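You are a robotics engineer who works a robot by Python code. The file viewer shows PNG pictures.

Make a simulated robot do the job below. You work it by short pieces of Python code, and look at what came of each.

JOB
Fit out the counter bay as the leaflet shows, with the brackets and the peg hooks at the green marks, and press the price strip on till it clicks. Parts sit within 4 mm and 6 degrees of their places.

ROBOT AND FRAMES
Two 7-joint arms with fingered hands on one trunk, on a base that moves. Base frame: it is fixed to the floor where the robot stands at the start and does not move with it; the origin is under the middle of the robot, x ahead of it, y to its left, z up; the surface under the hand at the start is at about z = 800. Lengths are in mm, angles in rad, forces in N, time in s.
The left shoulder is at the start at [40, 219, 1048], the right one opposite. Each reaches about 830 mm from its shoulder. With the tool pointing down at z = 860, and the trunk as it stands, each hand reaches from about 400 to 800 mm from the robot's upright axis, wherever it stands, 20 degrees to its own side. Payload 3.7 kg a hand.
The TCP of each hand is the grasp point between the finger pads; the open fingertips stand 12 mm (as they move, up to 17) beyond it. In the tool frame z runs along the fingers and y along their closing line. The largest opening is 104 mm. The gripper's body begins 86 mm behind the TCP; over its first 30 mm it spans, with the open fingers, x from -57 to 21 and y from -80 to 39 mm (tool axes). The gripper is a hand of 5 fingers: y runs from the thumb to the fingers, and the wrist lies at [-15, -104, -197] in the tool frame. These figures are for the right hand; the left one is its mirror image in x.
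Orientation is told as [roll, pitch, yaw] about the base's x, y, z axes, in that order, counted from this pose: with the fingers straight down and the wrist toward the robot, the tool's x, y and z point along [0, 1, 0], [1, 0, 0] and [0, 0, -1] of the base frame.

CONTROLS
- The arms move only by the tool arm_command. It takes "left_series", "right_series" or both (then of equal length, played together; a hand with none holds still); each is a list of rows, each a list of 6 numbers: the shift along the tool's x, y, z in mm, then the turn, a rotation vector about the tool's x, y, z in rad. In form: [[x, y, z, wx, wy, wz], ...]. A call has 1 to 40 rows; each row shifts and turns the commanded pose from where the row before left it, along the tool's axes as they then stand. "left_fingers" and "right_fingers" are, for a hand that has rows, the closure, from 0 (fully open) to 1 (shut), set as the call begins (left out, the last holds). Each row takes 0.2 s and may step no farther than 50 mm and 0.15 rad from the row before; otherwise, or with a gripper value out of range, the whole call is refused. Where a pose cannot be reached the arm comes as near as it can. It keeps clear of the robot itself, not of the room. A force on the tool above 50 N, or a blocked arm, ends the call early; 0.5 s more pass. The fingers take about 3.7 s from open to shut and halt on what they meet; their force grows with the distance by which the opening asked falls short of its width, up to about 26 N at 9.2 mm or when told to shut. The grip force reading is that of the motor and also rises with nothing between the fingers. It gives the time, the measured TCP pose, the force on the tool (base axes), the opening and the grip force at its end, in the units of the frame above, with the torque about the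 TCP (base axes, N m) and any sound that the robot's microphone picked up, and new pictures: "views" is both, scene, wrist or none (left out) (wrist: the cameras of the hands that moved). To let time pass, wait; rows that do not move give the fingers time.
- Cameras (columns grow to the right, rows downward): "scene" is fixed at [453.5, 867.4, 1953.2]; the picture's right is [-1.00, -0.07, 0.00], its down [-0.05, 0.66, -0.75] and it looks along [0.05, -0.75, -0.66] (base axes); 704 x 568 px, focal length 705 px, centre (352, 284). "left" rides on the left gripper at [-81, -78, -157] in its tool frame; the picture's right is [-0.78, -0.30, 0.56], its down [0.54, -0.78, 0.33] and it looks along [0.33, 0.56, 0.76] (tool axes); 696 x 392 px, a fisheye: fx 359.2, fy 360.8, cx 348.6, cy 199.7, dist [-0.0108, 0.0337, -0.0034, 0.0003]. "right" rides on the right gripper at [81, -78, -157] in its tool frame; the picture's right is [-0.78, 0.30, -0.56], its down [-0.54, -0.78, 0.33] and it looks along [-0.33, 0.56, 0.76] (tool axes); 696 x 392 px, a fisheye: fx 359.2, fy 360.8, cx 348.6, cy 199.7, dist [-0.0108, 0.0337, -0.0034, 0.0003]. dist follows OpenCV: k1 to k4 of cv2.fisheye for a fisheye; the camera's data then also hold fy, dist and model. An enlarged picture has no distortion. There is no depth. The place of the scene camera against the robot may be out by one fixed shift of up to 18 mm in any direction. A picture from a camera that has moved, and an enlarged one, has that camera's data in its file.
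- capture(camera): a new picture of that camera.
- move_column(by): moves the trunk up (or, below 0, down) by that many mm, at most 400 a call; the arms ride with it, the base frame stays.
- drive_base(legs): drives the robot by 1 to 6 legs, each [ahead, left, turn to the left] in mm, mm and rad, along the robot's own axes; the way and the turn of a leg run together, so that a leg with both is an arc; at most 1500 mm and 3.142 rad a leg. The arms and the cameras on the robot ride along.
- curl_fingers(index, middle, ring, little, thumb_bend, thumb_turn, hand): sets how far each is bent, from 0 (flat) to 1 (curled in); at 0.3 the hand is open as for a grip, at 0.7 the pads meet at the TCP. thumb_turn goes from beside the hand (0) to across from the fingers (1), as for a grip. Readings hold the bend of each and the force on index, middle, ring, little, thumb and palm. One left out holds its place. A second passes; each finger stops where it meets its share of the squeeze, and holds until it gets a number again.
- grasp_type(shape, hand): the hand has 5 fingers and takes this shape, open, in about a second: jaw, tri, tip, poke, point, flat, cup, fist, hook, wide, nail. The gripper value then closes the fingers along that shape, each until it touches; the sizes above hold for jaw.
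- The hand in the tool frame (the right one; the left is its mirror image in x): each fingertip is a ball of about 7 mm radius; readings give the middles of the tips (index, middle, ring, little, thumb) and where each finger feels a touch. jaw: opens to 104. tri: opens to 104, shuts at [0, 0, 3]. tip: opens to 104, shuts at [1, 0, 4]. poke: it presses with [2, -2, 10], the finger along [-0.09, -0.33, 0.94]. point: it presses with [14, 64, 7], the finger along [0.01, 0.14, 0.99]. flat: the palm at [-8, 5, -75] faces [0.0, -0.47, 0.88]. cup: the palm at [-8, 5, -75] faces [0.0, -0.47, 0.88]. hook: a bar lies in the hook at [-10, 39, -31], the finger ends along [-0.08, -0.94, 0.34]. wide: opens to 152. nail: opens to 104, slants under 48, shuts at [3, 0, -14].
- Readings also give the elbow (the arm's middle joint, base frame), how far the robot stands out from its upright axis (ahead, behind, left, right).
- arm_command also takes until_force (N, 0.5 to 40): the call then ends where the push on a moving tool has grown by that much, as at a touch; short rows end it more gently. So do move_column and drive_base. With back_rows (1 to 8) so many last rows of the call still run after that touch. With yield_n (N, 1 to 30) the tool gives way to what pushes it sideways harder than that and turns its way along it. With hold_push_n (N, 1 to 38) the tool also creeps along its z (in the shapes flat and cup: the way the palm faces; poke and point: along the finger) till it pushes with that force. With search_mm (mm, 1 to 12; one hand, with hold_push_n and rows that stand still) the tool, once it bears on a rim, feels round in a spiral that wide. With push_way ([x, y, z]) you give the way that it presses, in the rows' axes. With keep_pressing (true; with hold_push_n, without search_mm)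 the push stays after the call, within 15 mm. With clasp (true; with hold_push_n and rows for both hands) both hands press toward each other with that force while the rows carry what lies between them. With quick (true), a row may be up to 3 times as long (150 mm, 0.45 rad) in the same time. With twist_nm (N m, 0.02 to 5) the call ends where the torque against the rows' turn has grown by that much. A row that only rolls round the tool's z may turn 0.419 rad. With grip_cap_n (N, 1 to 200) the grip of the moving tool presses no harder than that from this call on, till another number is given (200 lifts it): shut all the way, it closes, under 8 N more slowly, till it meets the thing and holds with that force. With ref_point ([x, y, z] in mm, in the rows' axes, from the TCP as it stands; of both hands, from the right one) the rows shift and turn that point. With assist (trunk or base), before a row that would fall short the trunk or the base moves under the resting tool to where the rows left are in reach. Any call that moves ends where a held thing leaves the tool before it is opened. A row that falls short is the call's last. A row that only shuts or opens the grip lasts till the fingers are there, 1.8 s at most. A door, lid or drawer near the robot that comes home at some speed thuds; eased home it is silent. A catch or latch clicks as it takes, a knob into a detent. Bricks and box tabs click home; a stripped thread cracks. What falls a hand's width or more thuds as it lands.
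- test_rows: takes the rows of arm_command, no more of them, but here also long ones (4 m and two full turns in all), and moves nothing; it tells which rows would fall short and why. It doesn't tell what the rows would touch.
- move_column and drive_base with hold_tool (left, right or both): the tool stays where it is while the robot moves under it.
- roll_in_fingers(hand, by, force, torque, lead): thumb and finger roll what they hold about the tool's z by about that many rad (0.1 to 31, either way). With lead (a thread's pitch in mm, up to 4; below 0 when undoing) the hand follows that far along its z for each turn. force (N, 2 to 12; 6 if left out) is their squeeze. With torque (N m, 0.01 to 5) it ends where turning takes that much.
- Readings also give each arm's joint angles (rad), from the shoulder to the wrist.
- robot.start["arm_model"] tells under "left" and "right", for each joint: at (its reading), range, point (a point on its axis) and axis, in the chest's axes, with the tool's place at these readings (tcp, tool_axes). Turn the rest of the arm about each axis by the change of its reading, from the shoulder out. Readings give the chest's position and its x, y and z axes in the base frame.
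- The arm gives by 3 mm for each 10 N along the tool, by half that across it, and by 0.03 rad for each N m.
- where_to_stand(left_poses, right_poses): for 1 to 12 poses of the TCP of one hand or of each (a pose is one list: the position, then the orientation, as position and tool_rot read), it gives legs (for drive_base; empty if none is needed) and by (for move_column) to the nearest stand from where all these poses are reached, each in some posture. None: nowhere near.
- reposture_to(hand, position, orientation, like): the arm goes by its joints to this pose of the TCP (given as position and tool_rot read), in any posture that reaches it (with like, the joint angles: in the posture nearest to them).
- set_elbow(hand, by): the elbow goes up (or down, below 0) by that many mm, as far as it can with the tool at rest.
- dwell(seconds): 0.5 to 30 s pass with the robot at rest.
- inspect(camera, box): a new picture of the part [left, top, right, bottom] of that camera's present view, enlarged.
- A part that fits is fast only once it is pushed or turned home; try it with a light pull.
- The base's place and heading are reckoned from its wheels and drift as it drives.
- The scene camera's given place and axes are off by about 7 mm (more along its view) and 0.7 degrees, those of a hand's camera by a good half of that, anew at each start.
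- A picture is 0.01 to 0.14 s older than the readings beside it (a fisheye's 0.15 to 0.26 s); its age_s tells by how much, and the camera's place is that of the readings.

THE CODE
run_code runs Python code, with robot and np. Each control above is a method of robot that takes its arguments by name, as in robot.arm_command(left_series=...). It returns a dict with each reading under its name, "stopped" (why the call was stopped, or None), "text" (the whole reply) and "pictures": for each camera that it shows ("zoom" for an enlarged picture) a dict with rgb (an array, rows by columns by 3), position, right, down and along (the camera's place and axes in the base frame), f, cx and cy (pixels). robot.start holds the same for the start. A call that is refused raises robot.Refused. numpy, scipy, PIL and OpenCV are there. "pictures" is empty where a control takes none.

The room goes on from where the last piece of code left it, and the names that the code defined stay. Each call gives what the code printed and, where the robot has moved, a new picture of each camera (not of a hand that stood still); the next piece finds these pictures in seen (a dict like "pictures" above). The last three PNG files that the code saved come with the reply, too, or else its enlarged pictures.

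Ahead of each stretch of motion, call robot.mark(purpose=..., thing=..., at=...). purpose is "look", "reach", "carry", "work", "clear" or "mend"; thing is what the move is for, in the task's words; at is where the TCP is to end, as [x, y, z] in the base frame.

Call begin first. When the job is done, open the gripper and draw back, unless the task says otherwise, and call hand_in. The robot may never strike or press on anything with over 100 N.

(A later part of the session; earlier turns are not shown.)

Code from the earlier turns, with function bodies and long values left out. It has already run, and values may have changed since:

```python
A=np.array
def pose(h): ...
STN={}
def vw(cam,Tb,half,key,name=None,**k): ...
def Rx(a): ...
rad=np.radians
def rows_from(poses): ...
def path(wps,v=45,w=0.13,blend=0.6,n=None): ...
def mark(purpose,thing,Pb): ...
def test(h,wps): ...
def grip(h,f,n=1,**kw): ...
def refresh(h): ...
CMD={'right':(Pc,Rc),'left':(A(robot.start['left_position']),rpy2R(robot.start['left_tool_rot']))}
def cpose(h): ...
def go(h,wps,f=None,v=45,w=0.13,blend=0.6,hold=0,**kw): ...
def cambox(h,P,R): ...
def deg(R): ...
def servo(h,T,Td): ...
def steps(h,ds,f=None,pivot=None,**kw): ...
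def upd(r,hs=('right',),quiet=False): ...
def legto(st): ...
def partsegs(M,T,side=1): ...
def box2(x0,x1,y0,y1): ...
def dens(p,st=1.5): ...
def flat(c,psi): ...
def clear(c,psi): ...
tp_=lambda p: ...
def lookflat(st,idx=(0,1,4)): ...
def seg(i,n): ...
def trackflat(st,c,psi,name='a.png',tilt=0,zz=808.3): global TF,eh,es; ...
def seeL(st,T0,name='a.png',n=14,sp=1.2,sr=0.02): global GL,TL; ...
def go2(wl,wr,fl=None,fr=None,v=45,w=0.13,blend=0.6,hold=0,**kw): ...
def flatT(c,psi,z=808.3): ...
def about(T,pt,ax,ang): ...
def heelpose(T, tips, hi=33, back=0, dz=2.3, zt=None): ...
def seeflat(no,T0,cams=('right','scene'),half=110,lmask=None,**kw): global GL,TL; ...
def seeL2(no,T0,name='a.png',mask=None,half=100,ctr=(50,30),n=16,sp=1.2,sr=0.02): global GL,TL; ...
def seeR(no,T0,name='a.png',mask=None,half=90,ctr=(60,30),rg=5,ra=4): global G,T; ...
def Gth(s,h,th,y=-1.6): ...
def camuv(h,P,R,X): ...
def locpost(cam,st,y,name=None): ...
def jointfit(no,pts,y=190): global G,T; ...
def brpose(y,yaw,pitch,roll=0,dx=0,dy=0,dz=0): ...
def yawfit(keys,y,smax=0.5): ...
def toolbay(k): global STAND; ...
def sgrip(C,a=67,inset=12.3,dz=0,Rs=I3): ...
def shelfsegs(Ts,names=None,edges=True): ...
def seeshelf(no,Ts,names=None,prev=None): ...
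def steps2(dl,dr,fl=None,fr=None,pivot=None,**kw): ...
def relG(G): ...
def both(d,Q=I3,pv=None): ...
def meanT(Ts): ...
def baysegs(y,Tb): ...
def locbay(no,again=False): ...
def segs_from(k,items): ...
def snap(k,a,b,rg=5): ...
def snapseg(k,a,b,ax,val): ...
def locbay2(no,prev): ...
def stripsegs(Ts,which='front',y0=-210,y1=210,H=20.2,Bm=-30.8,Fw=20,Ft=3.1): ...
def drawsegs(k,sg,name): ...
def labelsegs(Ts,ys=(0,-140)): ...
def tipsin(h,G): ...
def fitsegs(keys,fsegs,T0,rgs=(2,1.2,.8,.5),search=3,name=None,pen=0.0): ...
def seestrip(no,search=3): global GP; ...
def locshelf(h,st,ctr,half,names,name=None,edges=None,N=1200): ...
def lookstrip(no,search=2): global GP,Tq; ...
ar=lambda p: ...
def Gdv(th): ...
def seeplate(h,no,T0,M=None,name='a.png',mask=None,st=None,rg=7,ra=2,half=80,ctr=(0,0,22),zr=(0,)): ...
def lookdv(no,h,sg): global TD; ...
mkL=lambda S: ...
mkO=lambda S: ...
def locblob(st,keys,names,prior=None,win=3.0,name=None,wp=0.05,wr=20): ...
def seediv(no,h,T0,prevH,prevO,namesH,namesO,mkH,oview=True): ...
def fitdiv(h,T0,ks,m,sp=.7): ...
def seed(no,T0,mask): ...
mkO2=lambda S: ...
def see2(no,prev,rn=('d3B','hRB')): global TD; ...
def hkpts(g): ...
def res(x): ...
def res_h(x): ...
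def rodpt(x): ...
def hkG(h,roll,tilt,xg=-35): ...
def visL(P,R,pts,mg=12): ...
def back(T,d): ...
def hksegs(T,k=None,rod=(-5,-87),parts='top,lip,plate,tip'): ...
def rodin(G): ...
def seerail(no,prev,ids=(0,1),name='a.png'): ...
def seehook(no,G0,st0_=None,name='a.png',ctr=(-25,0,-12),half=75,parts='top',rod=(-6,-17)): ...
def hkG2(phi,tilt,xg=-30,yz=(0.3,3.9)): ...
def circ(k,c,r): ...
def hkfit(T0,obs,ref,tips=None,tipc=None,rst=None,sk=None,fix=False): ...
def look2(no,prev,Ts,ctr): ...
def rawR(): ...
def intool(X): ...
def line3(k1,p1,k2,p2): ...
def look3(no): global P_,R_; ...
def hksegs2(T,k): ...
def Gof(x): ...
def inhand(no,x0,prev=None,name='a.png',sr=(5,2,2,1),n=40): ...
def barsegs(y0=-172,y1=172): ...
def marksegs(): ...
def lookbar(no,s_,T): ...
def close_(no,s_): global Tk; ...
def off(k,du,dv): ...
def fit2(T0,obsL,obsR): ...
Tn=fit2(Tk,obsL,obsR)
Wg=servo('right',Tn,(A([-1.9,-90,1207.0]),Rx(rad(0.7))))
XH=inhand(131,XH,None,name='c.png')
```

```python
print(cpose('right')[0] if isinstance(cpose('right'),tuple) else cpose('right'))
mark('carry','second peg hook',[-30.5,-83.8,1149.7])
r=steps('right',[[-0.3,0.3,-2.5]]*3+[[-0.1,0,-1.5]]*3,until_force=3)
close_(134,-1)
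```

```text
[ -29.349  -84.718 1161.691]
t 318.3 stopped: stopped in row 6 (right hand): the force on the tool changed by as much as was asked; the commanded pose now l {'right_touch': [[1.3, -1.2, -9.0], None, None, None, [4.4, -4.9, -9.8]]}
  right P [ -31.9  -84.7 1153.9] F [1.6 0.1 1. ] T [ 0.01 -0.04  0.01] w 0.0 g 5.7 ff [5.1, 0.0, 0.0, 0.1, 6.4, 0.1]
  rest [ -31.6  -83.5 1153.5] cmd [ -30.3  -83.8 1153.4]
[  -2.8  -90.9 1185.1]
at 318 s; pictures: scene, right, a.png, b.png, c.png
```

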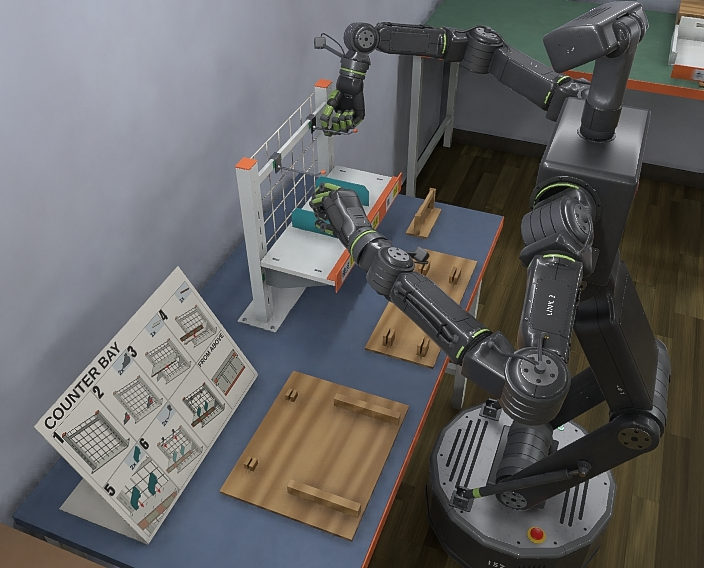

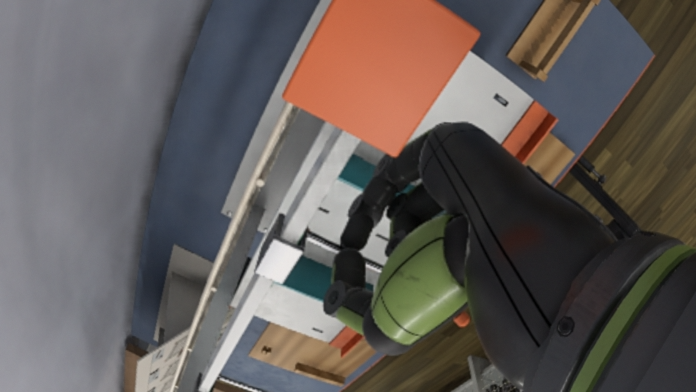

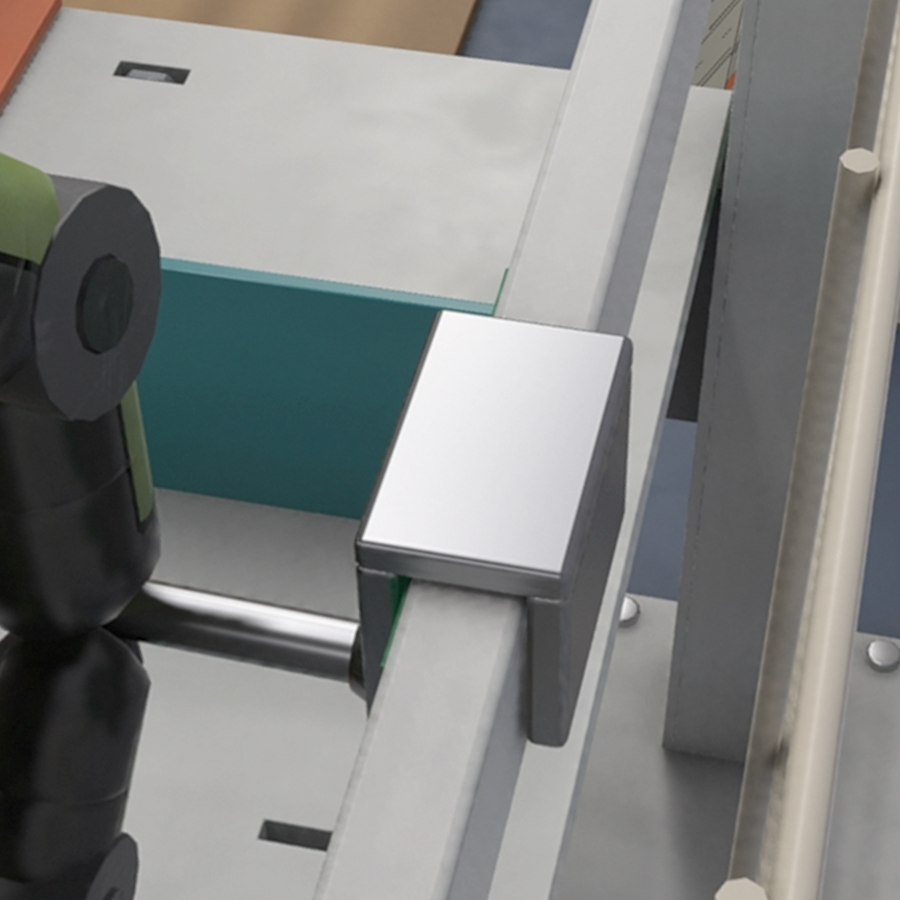

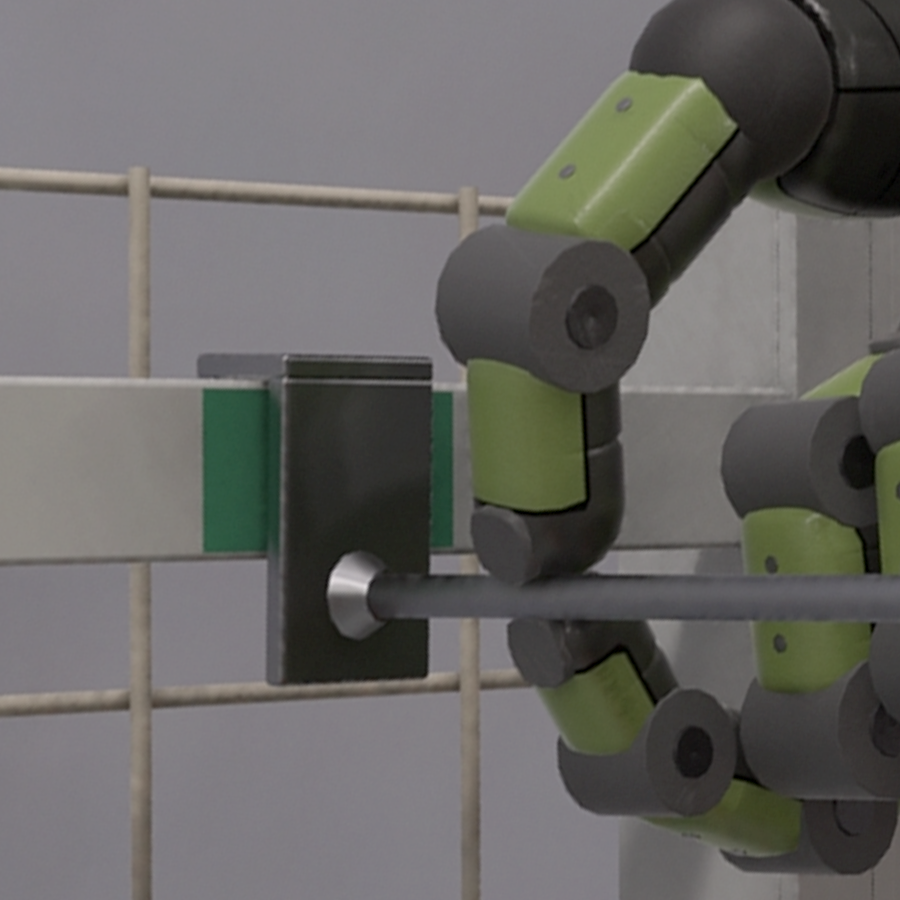

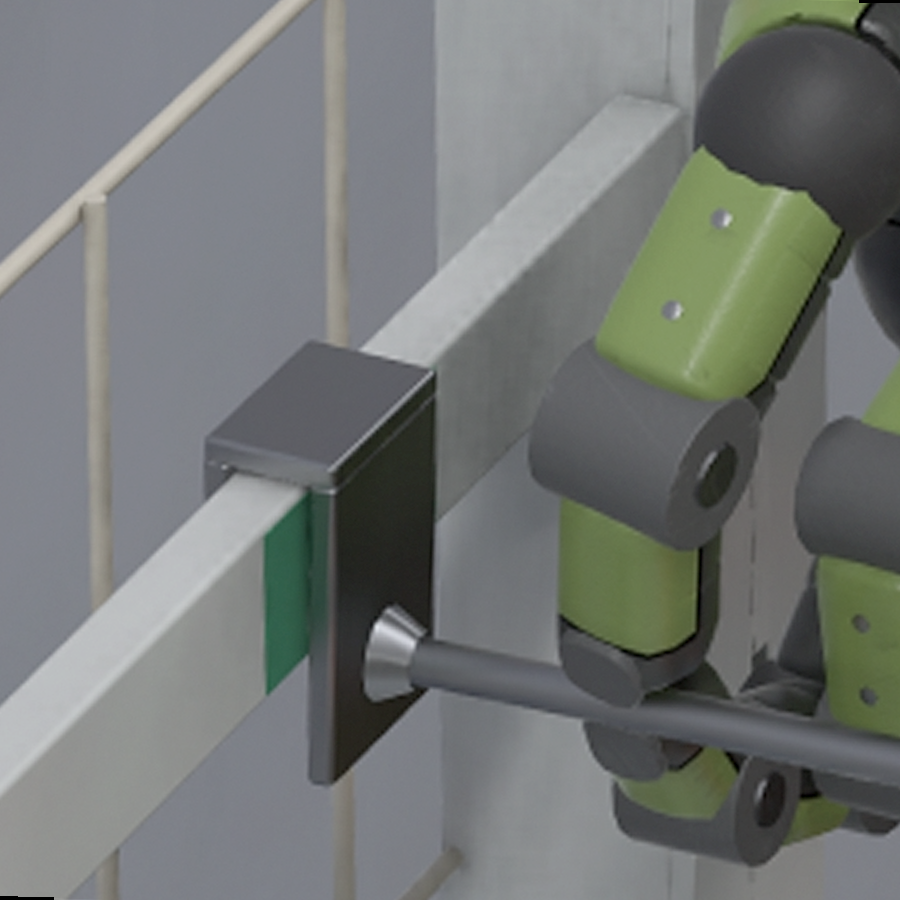

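```python
Tb=back(cpose('right'),22)
print(Tb[0], cpose('right')[1])
mark('clear','second peg hook',[-220,-220,1180])
grip('right',0.86)
close_(135,-1)
```

```text
[ -33.863 -103.293 1162.97 ] [[ 0.985 -0.067  0.162]
 [-0.175 -0.431  0.885]
 [ 0.011 -0.9   -0.436]]
t 319.6 stopped:  
  right P [ -31.9  -83.4 1153. ] F [ 0.5 -0.2  0.4] T [ 0.03  0.02 -0.02] w 15.1 g 0.1 ff [0.0, 0.0, 0.0, 0.1, 0.0, 0.1]
[  -5.2  -91.1 1184.7]
at 320 s; pictures: scene, right, a.png, b.png, c.png
```

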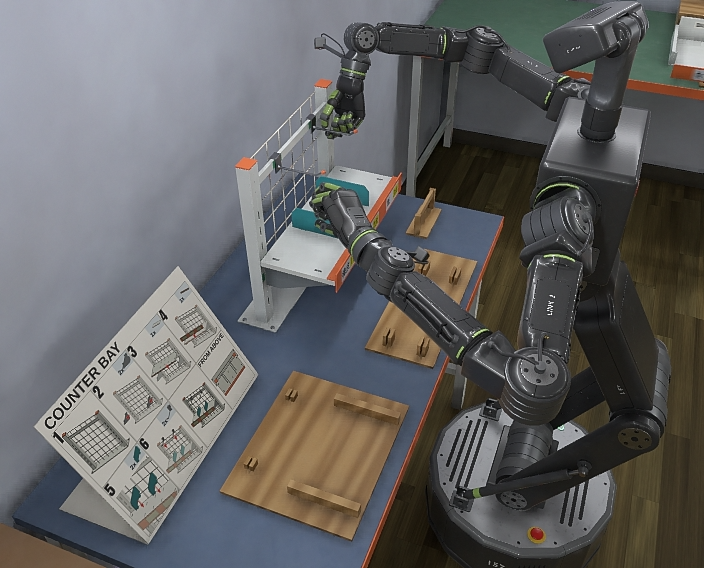

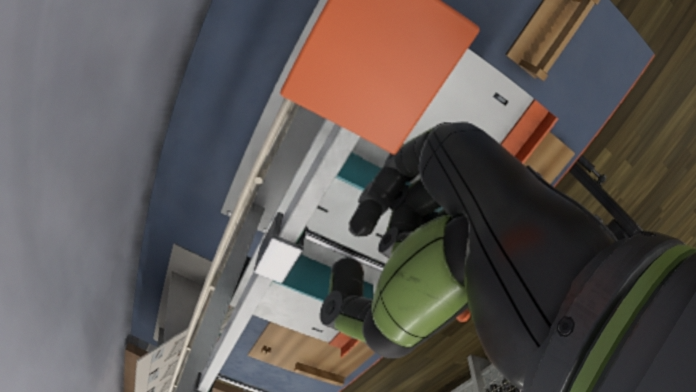

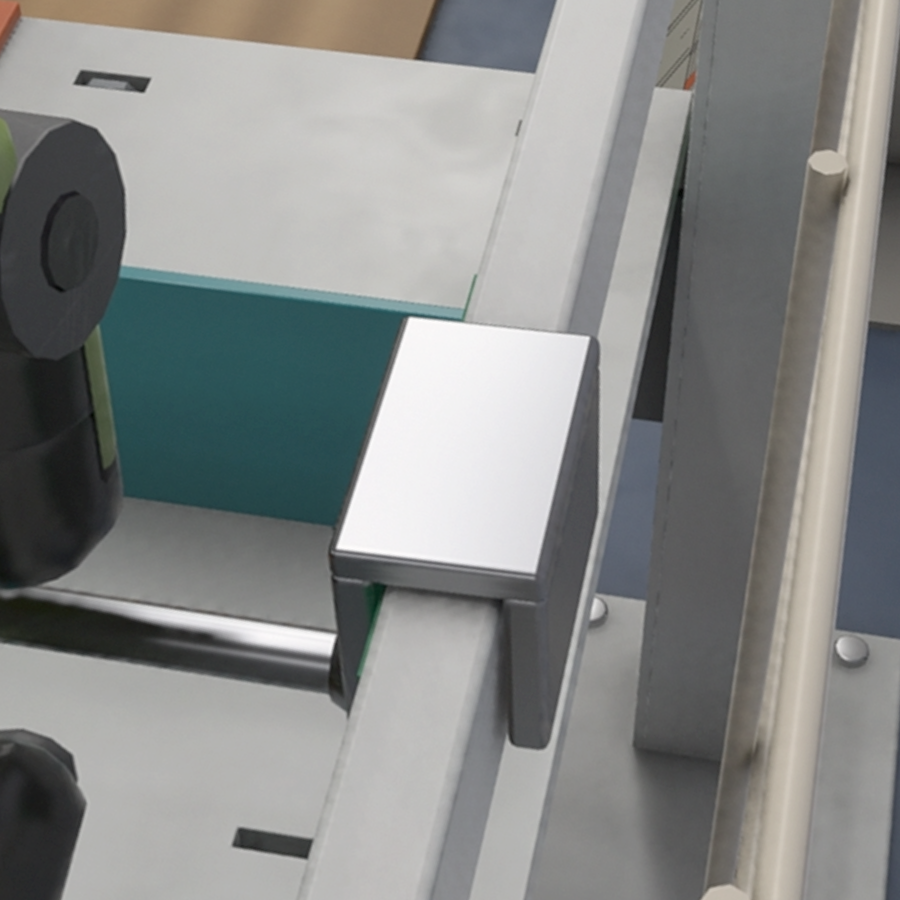

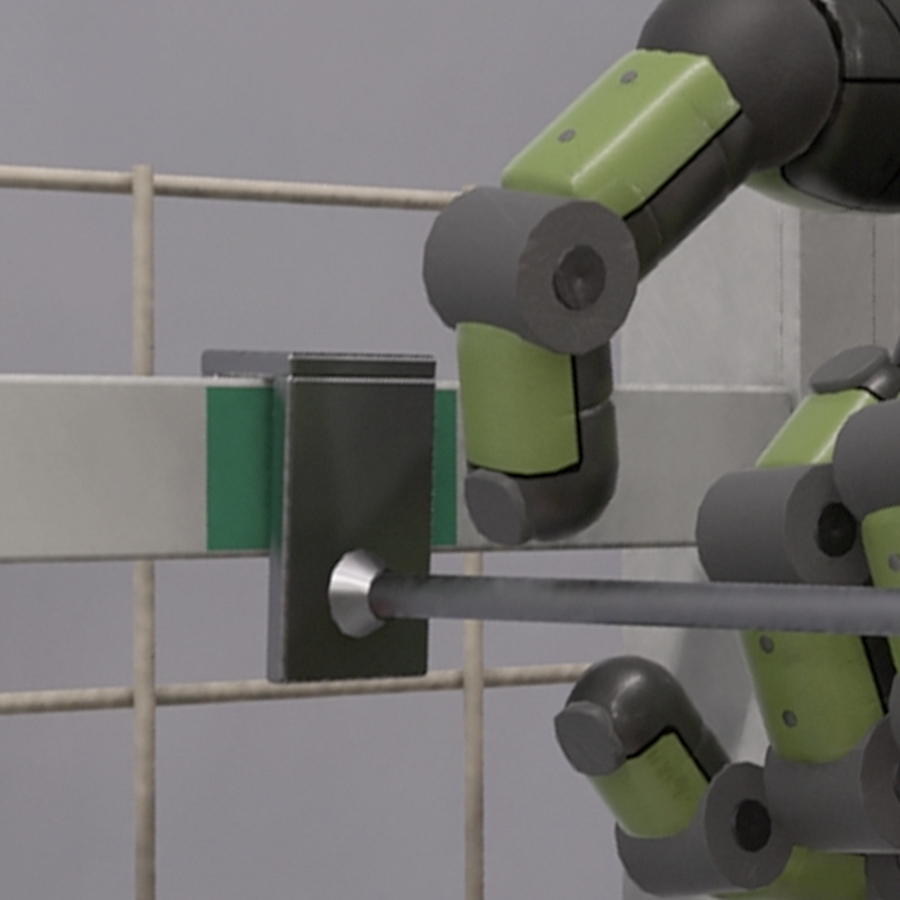

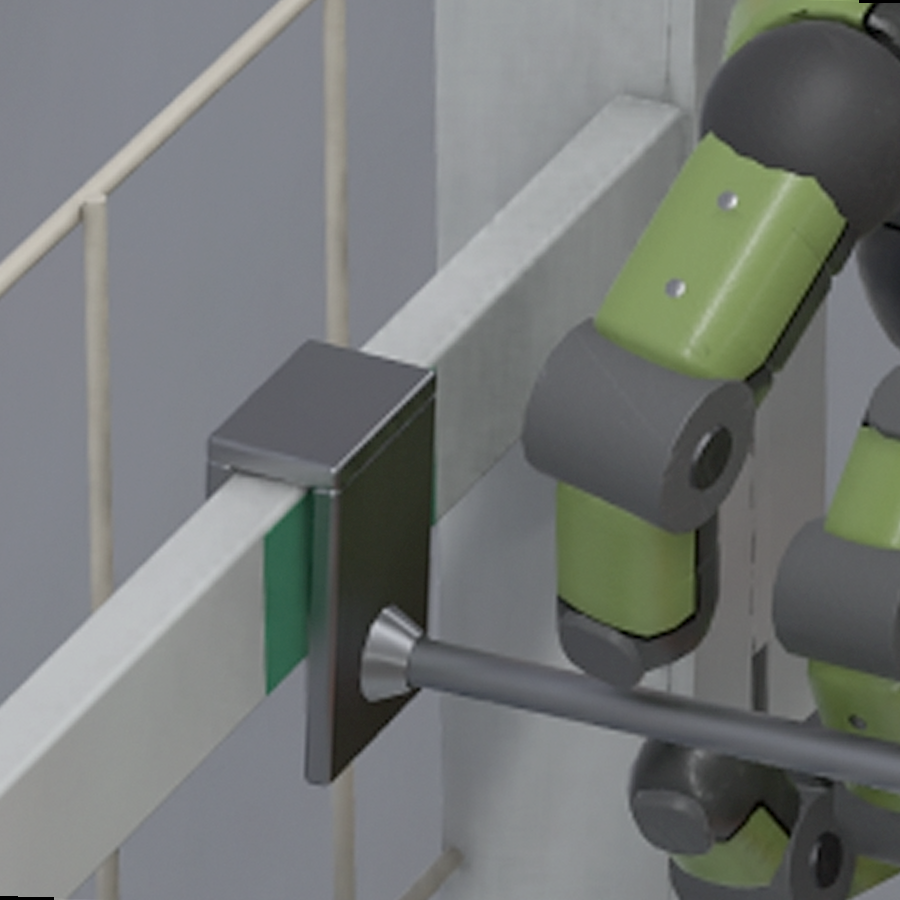

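```python
Rr=cpose('right')[1]
wps=[back(cpose('right'),24),(np.array([-70,-128,1175.]),Rr),(np.array([-130,-165,1185.]),Rr),(np.array([-220,-230,1185.]),Rr)]
print(test('right',wps))
```

```text
every row is in reach
right fingertips at the last pose, as now bent (base frame): [[393.0, -668.0, 1179.0], [371.0, -682.0, 1211.0], [354.0, -681.0, 1217.0], [341.0, -679.0, 1221.0], [398.0, -657.0, 1207.0]]
None
at 320 s; pictures: scene
```

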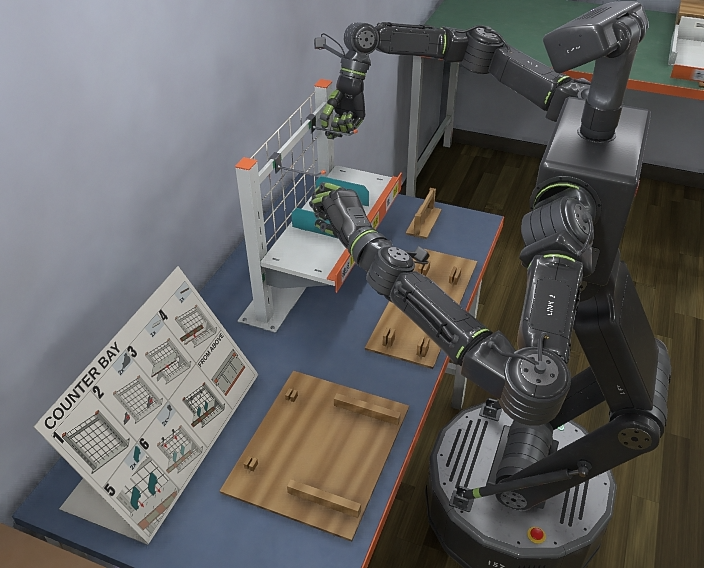

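```python
p1=path([cpose('right'),wps[0]],8,0.13,0.6)
p2=path(wps,30,0.13,0.6)
rows=rows_from(p1)+rows_from(p2)
print(len(rows)); print(np.round(rows,1))
```

```text
15
[[ -0.    0.   -2.8   0.    0.    0. ]
 [  0.   -0.   -5.6   0.    0.    0. ]
 [  0.   -0.   -7.1   0.    0.    0. ]
 [  0.   -0.   -5.6   0.    0.    0. ]
 [ -0.    0.   -2.8   0.    0.    0. ]
 [ -7.6   0.5  -7.6   0.    0.    0. ]
 [-15.3   1.2 -15.1   0.    0.    0. ]
 [-19.5   2.9 -18.3   0.    0.    0. ]
 [-19.8   4.1 -17.7   0.    0.    0. ]
 [-19.7   4.7 -17.7   0.    0.    0. ]
 [-19.    7.4 -17.6   0.    0.    0. ]
 [-18.7   8.3 -17.5   0.    0.    0. ]
 [-18.7   8.3 -17.5   0.    0.    0. ]
 [-15.    6.6 -14.    0.    0.    0. ]
 [ -7.5   3.3  -7.    0.    0.    0. ]]
at 320 s; pictures: none, as the robot has not moved
```

```python
rows2=[[0,0,-4,0,0,0],[0,0,-8,0,0,0],[0,0,-12,0,0,0]]+[list(map(float,r_)) for r_ in rows[5:]]
r=upd(robot.arm_command(right_series=rows2),('right',))
P,R=refresh('right'); CMD['right']=pose('right'); print(P)
vw('left',[0,0,1120],200,'L140_bay','a.png',N=1200)
vw('scene',[-60,0,1080],260,'S140_bay','b.png',N=1200)
vw('left',[0,0,1165],120,'L140_hooks','c.png',N=1200)
```

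```text
t 322.8 stopped:  
  right P [-220.  -231.  1186.4] F [ 0.2 -1.   0.5] T [0.02 0.04 0.  ] w 15.8 g 0.1 ff [0.1, 0.0, 0.0, 0.1, 0.0, 0.0]
[-220.728 -230.129 1185.881]
at 323 s; pictures: scene, right, a.png, b.png, c.png
```

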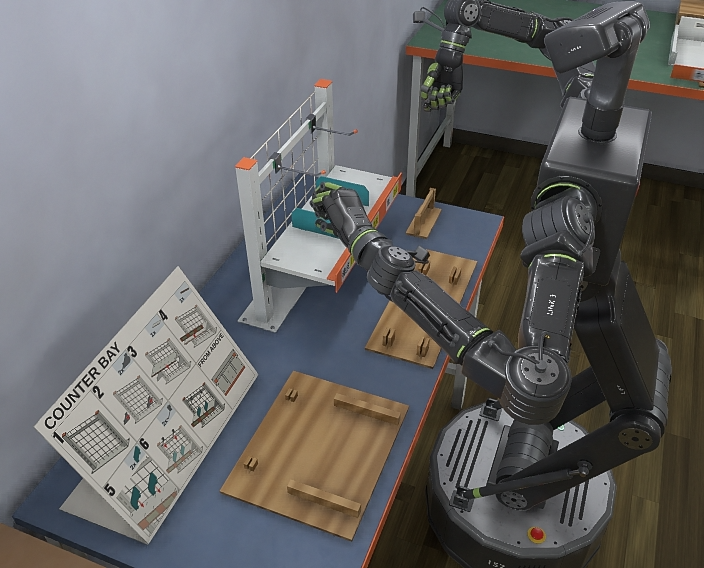

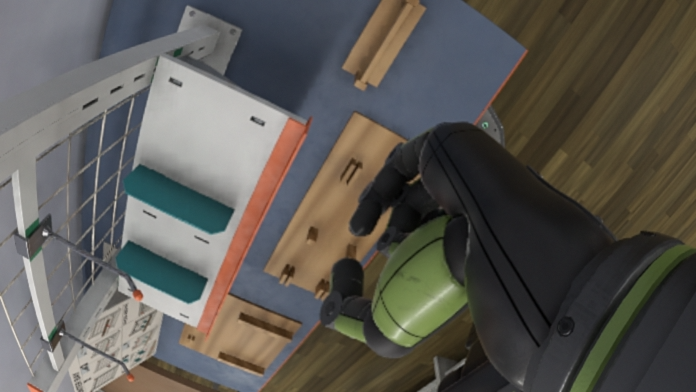

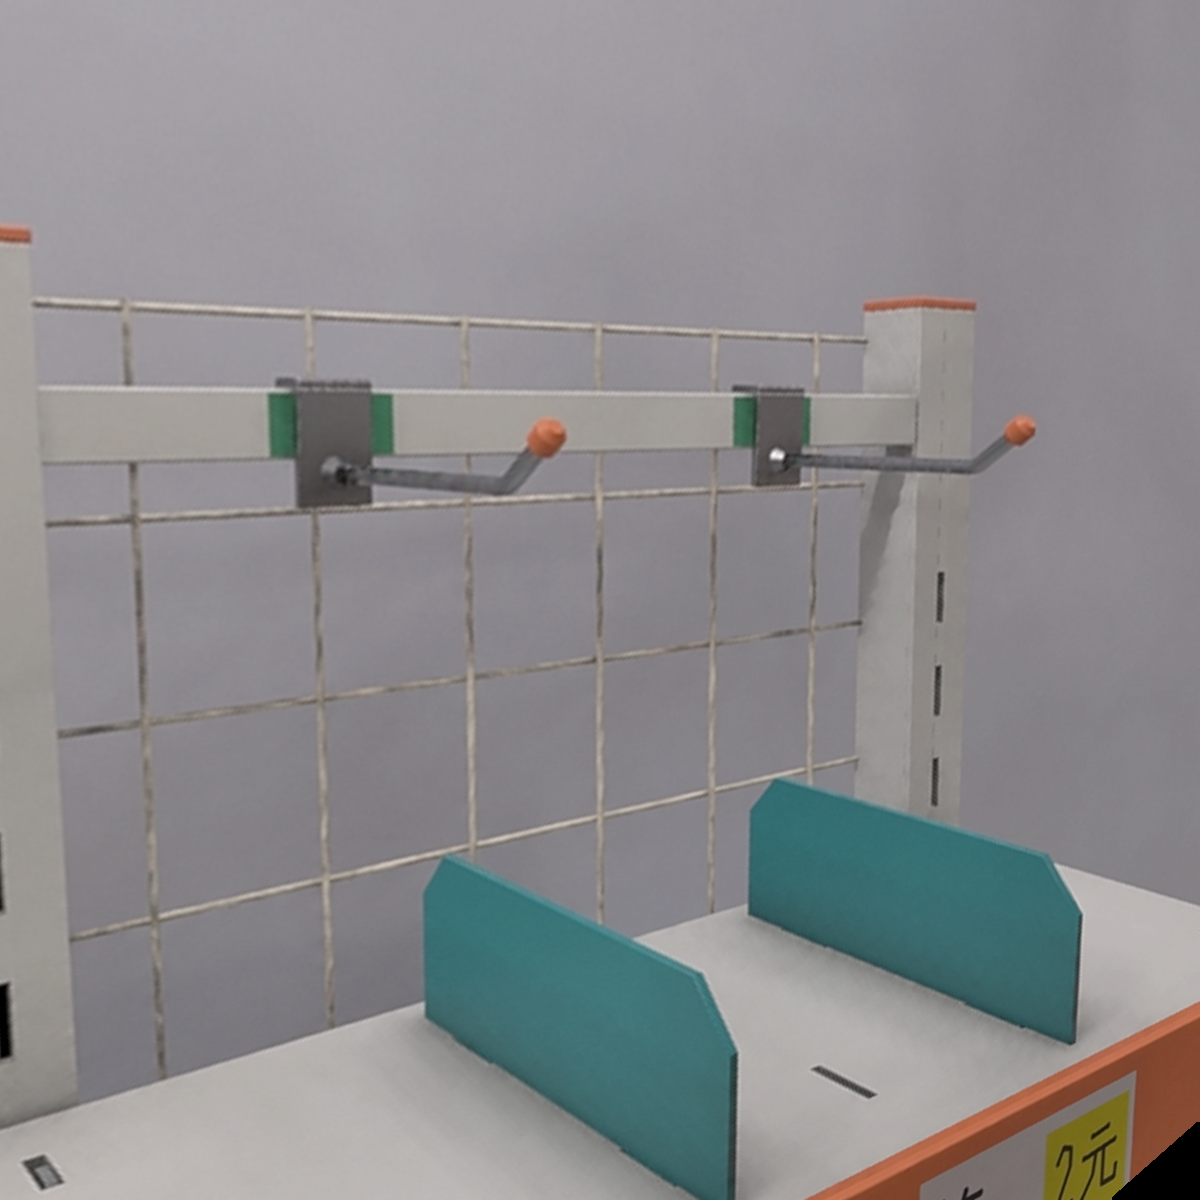

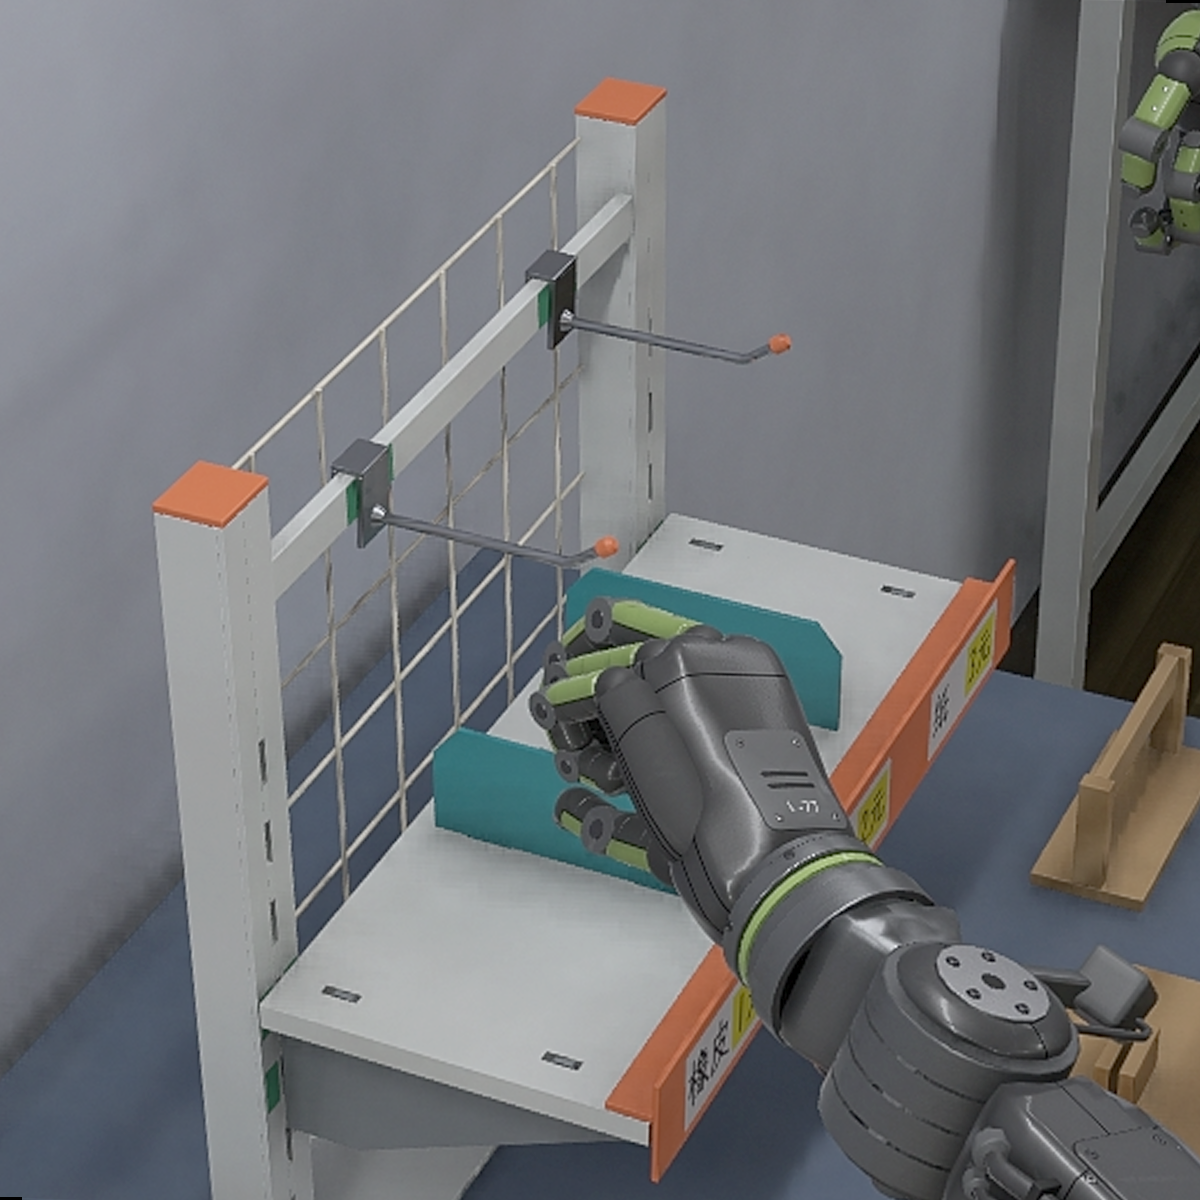

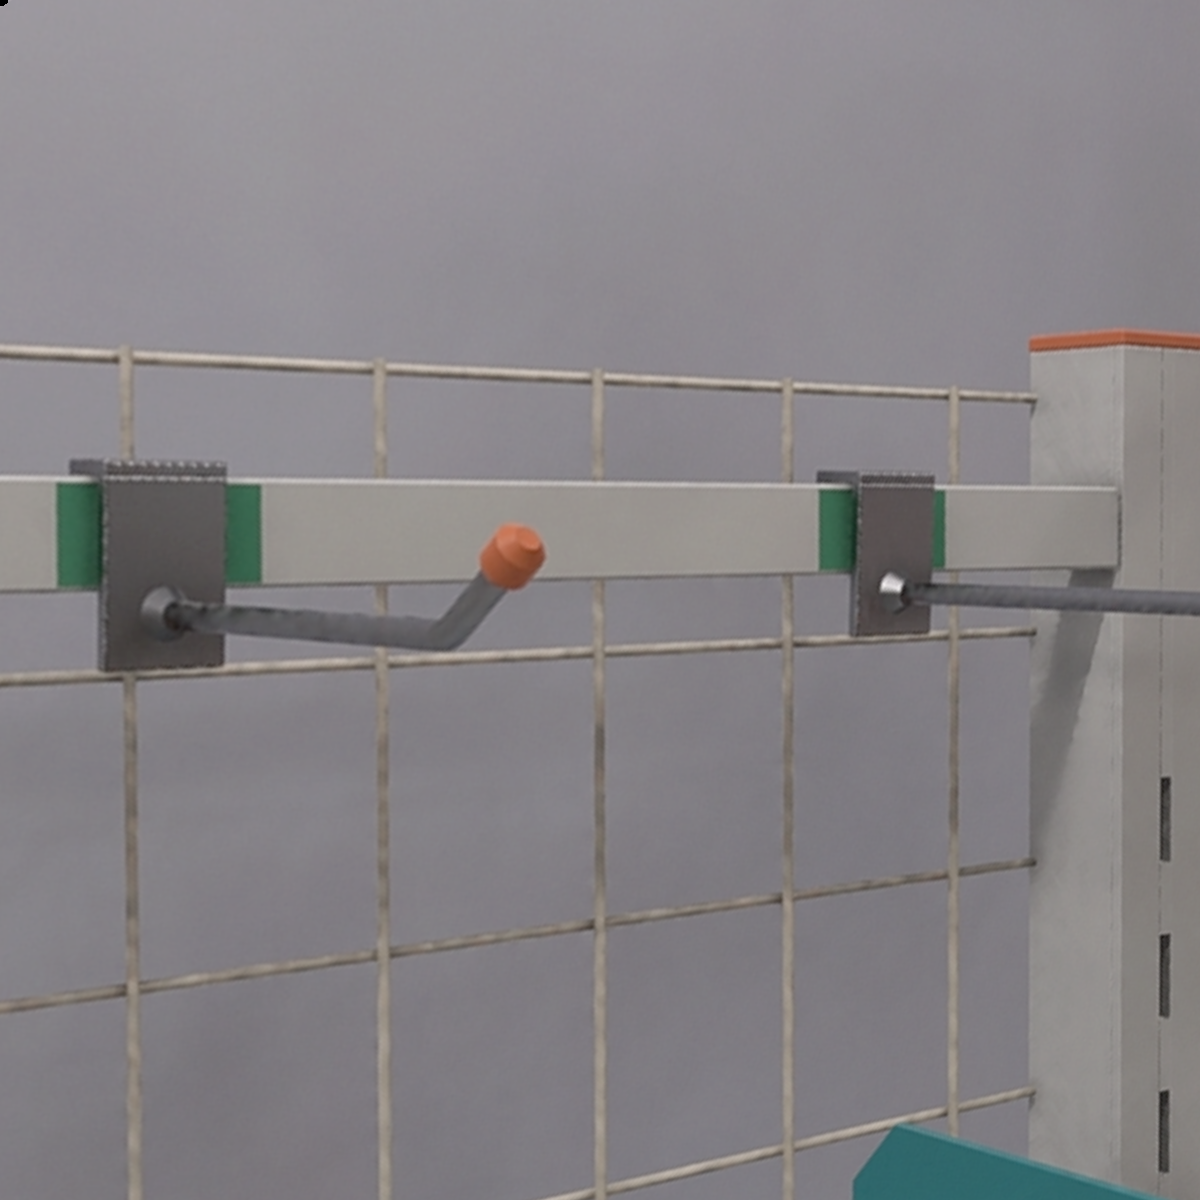

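```python
from PIL import Image
z=robot.inspect(camera='scene',box=[25,260,265,550])['pictures']['zoom']['rgb']
z2=robot.inspect(camera='scene',box=[150,330,260,480])['pictures']['zoom']['rgb']
im1=Image.fromarray(z); im2=Image.fromarray(z2)
im1=im1.resize((int(im1.width*1000/im1.height),1000)); im2=im2.resize((int(im2.width*1000/im2.height),1000))
W_=Image.new('RGB',(im1.width+im2.width,1000)); W_.paste(im1,(0,0)); W_.paste(im2,(im1.width,0)); W_.save('a.png')
vw('right',[-70,-20,1020],230,'R141_bay','b.png',N=1200)
vw('right',[-5,-90,1172],40,'R141_hook','c.png',N=900)
```

```text
at 323 s; pictures: b.png, c.png
```

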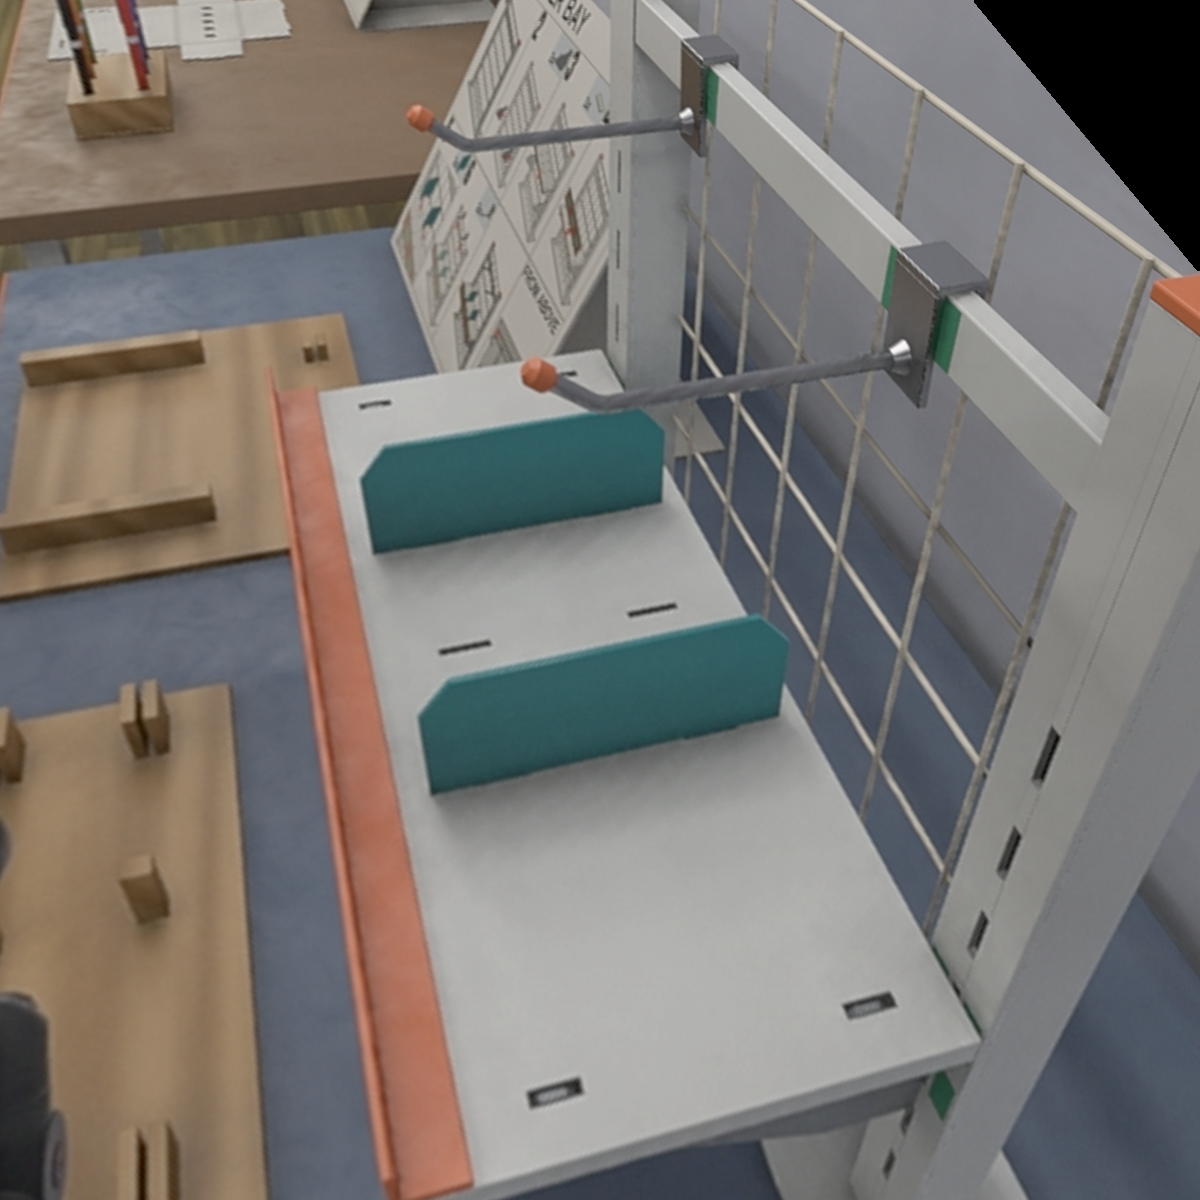

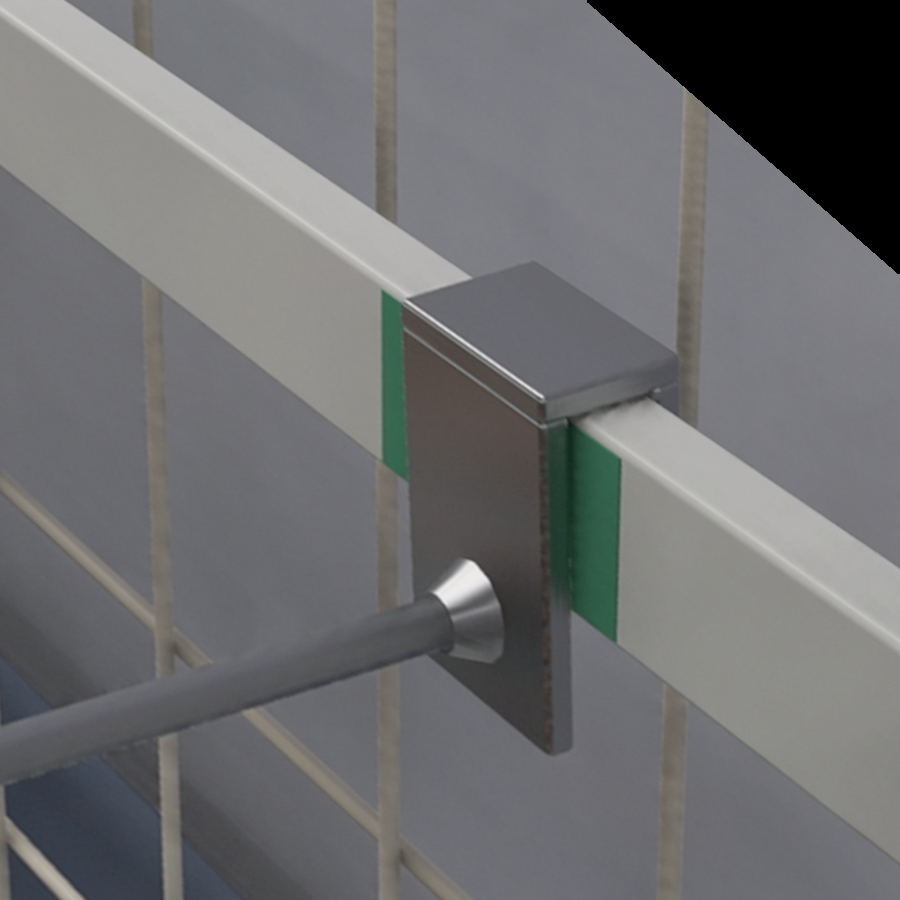

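```python
z2=robot.inspect(camera='scene',box=[140,330,265,490])['pictures']['zoom']['rgb']
Image.fromarray(z2).save('d.png')
Image.fromarray(z).save('e.png')
print(z.shape,z2.shape)
```

```text
(568, 704, 3) (568, 704, 3)
at 323 s; pictures: d.png, e.png
```

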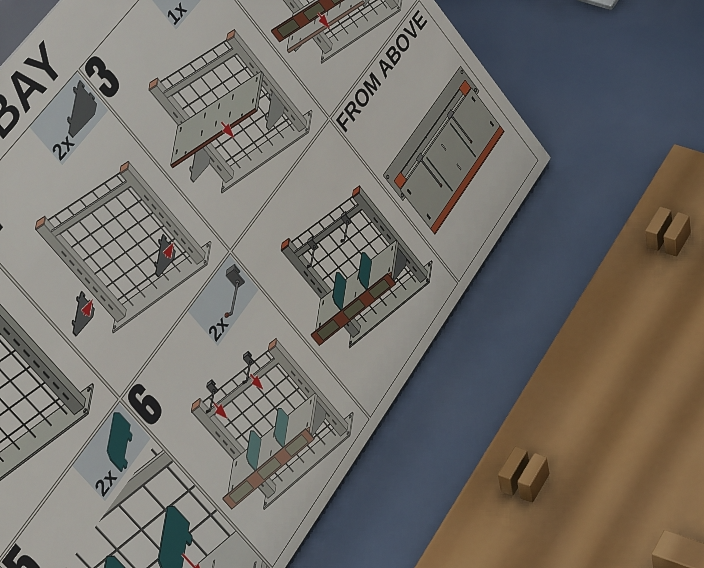

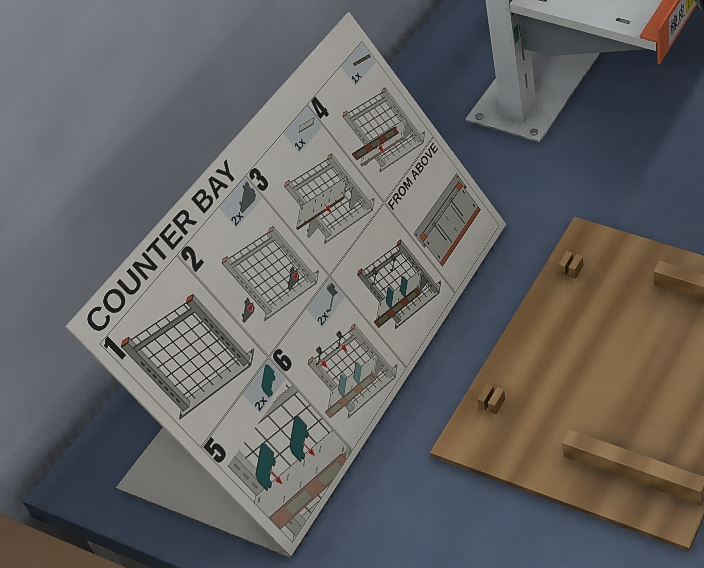

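```python
prof=np.array([0.06,0.12,0.16,0.16,0.16,0.16,0.12,0.06])
def rws(h,d):
    R_=cpose(h)[1]; v_=R_.T@np.array(d,float)
    return [[float(x) for x in v_*p]+[0.,0.,0.] for p in prof]
Lr=rws('left',[-55,15,0]); Rr_=rws('right',[-30,-15,0])
t_=robot.test_rows(left_series=Lr,right_series=Rr_); print(t_['text'])
print(cpose('left')[0],cpose('right')[0])
```

```text
every row is in reach
left fingertips at the last pose, as now bent (base frame): [[542.0, -187.0, 1207.0], [555.0, -177.0, 1213.0], [523.0, -120.0, 1228.0], [527.0, -109.0, 1234.0], [545.0, -160.0, 1181.0]]
right fingertips at the last pose, as now bent (base frame): [[357.0, -673.0, 1179.0], [336.0, -686.0, 1210.0], [318.0, -684.0, 1216.0], [305.0, -683.0, 1220.0], [362.0, -662.0, 1206.0]]
[-169.618  258.068 1197.433] [-220.728 -230.129 1185.881]
at 323 s; pictures: scene
```

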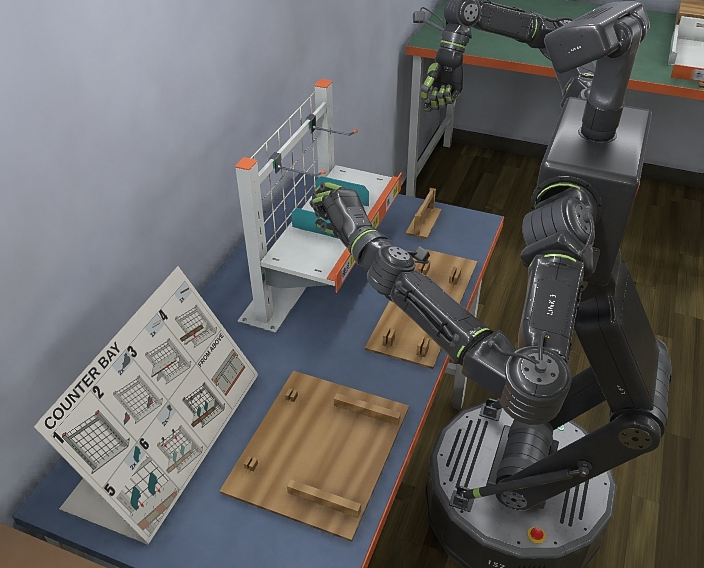

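```python
mark('clear','counter bay',[-250.7,-245.1,1185.9])
r=upd(robot.arm_command(left_series=Lr,right_series=Rr_,left_fingers=0.0,right_fingers=0.0),('left','right'))
vw('scene',[-60,0,1040],300,'S142_bay','b.png',N=1200)
```

```text
t 325.5 stopped:  
  left P [-226.4  272.7 1196.4] F [ 0.5  0.2 -0.1] T [0.04 0.01 0.  ] w 98.4 g 0.0 ff [0.0, 0.0, 0.1, 0.0, 0.0, 0.0]
  right P [-249.7 -245.6 1185.1] F [0.  0.3 0.2] T [-0.01 -0.01  0.01] w 98.2 g 0.1 ff [0.1, 0.0, 0.0, 0.1, 0.0, 0.1]
at 326 s; pictures: scene, right, left, b.png
```

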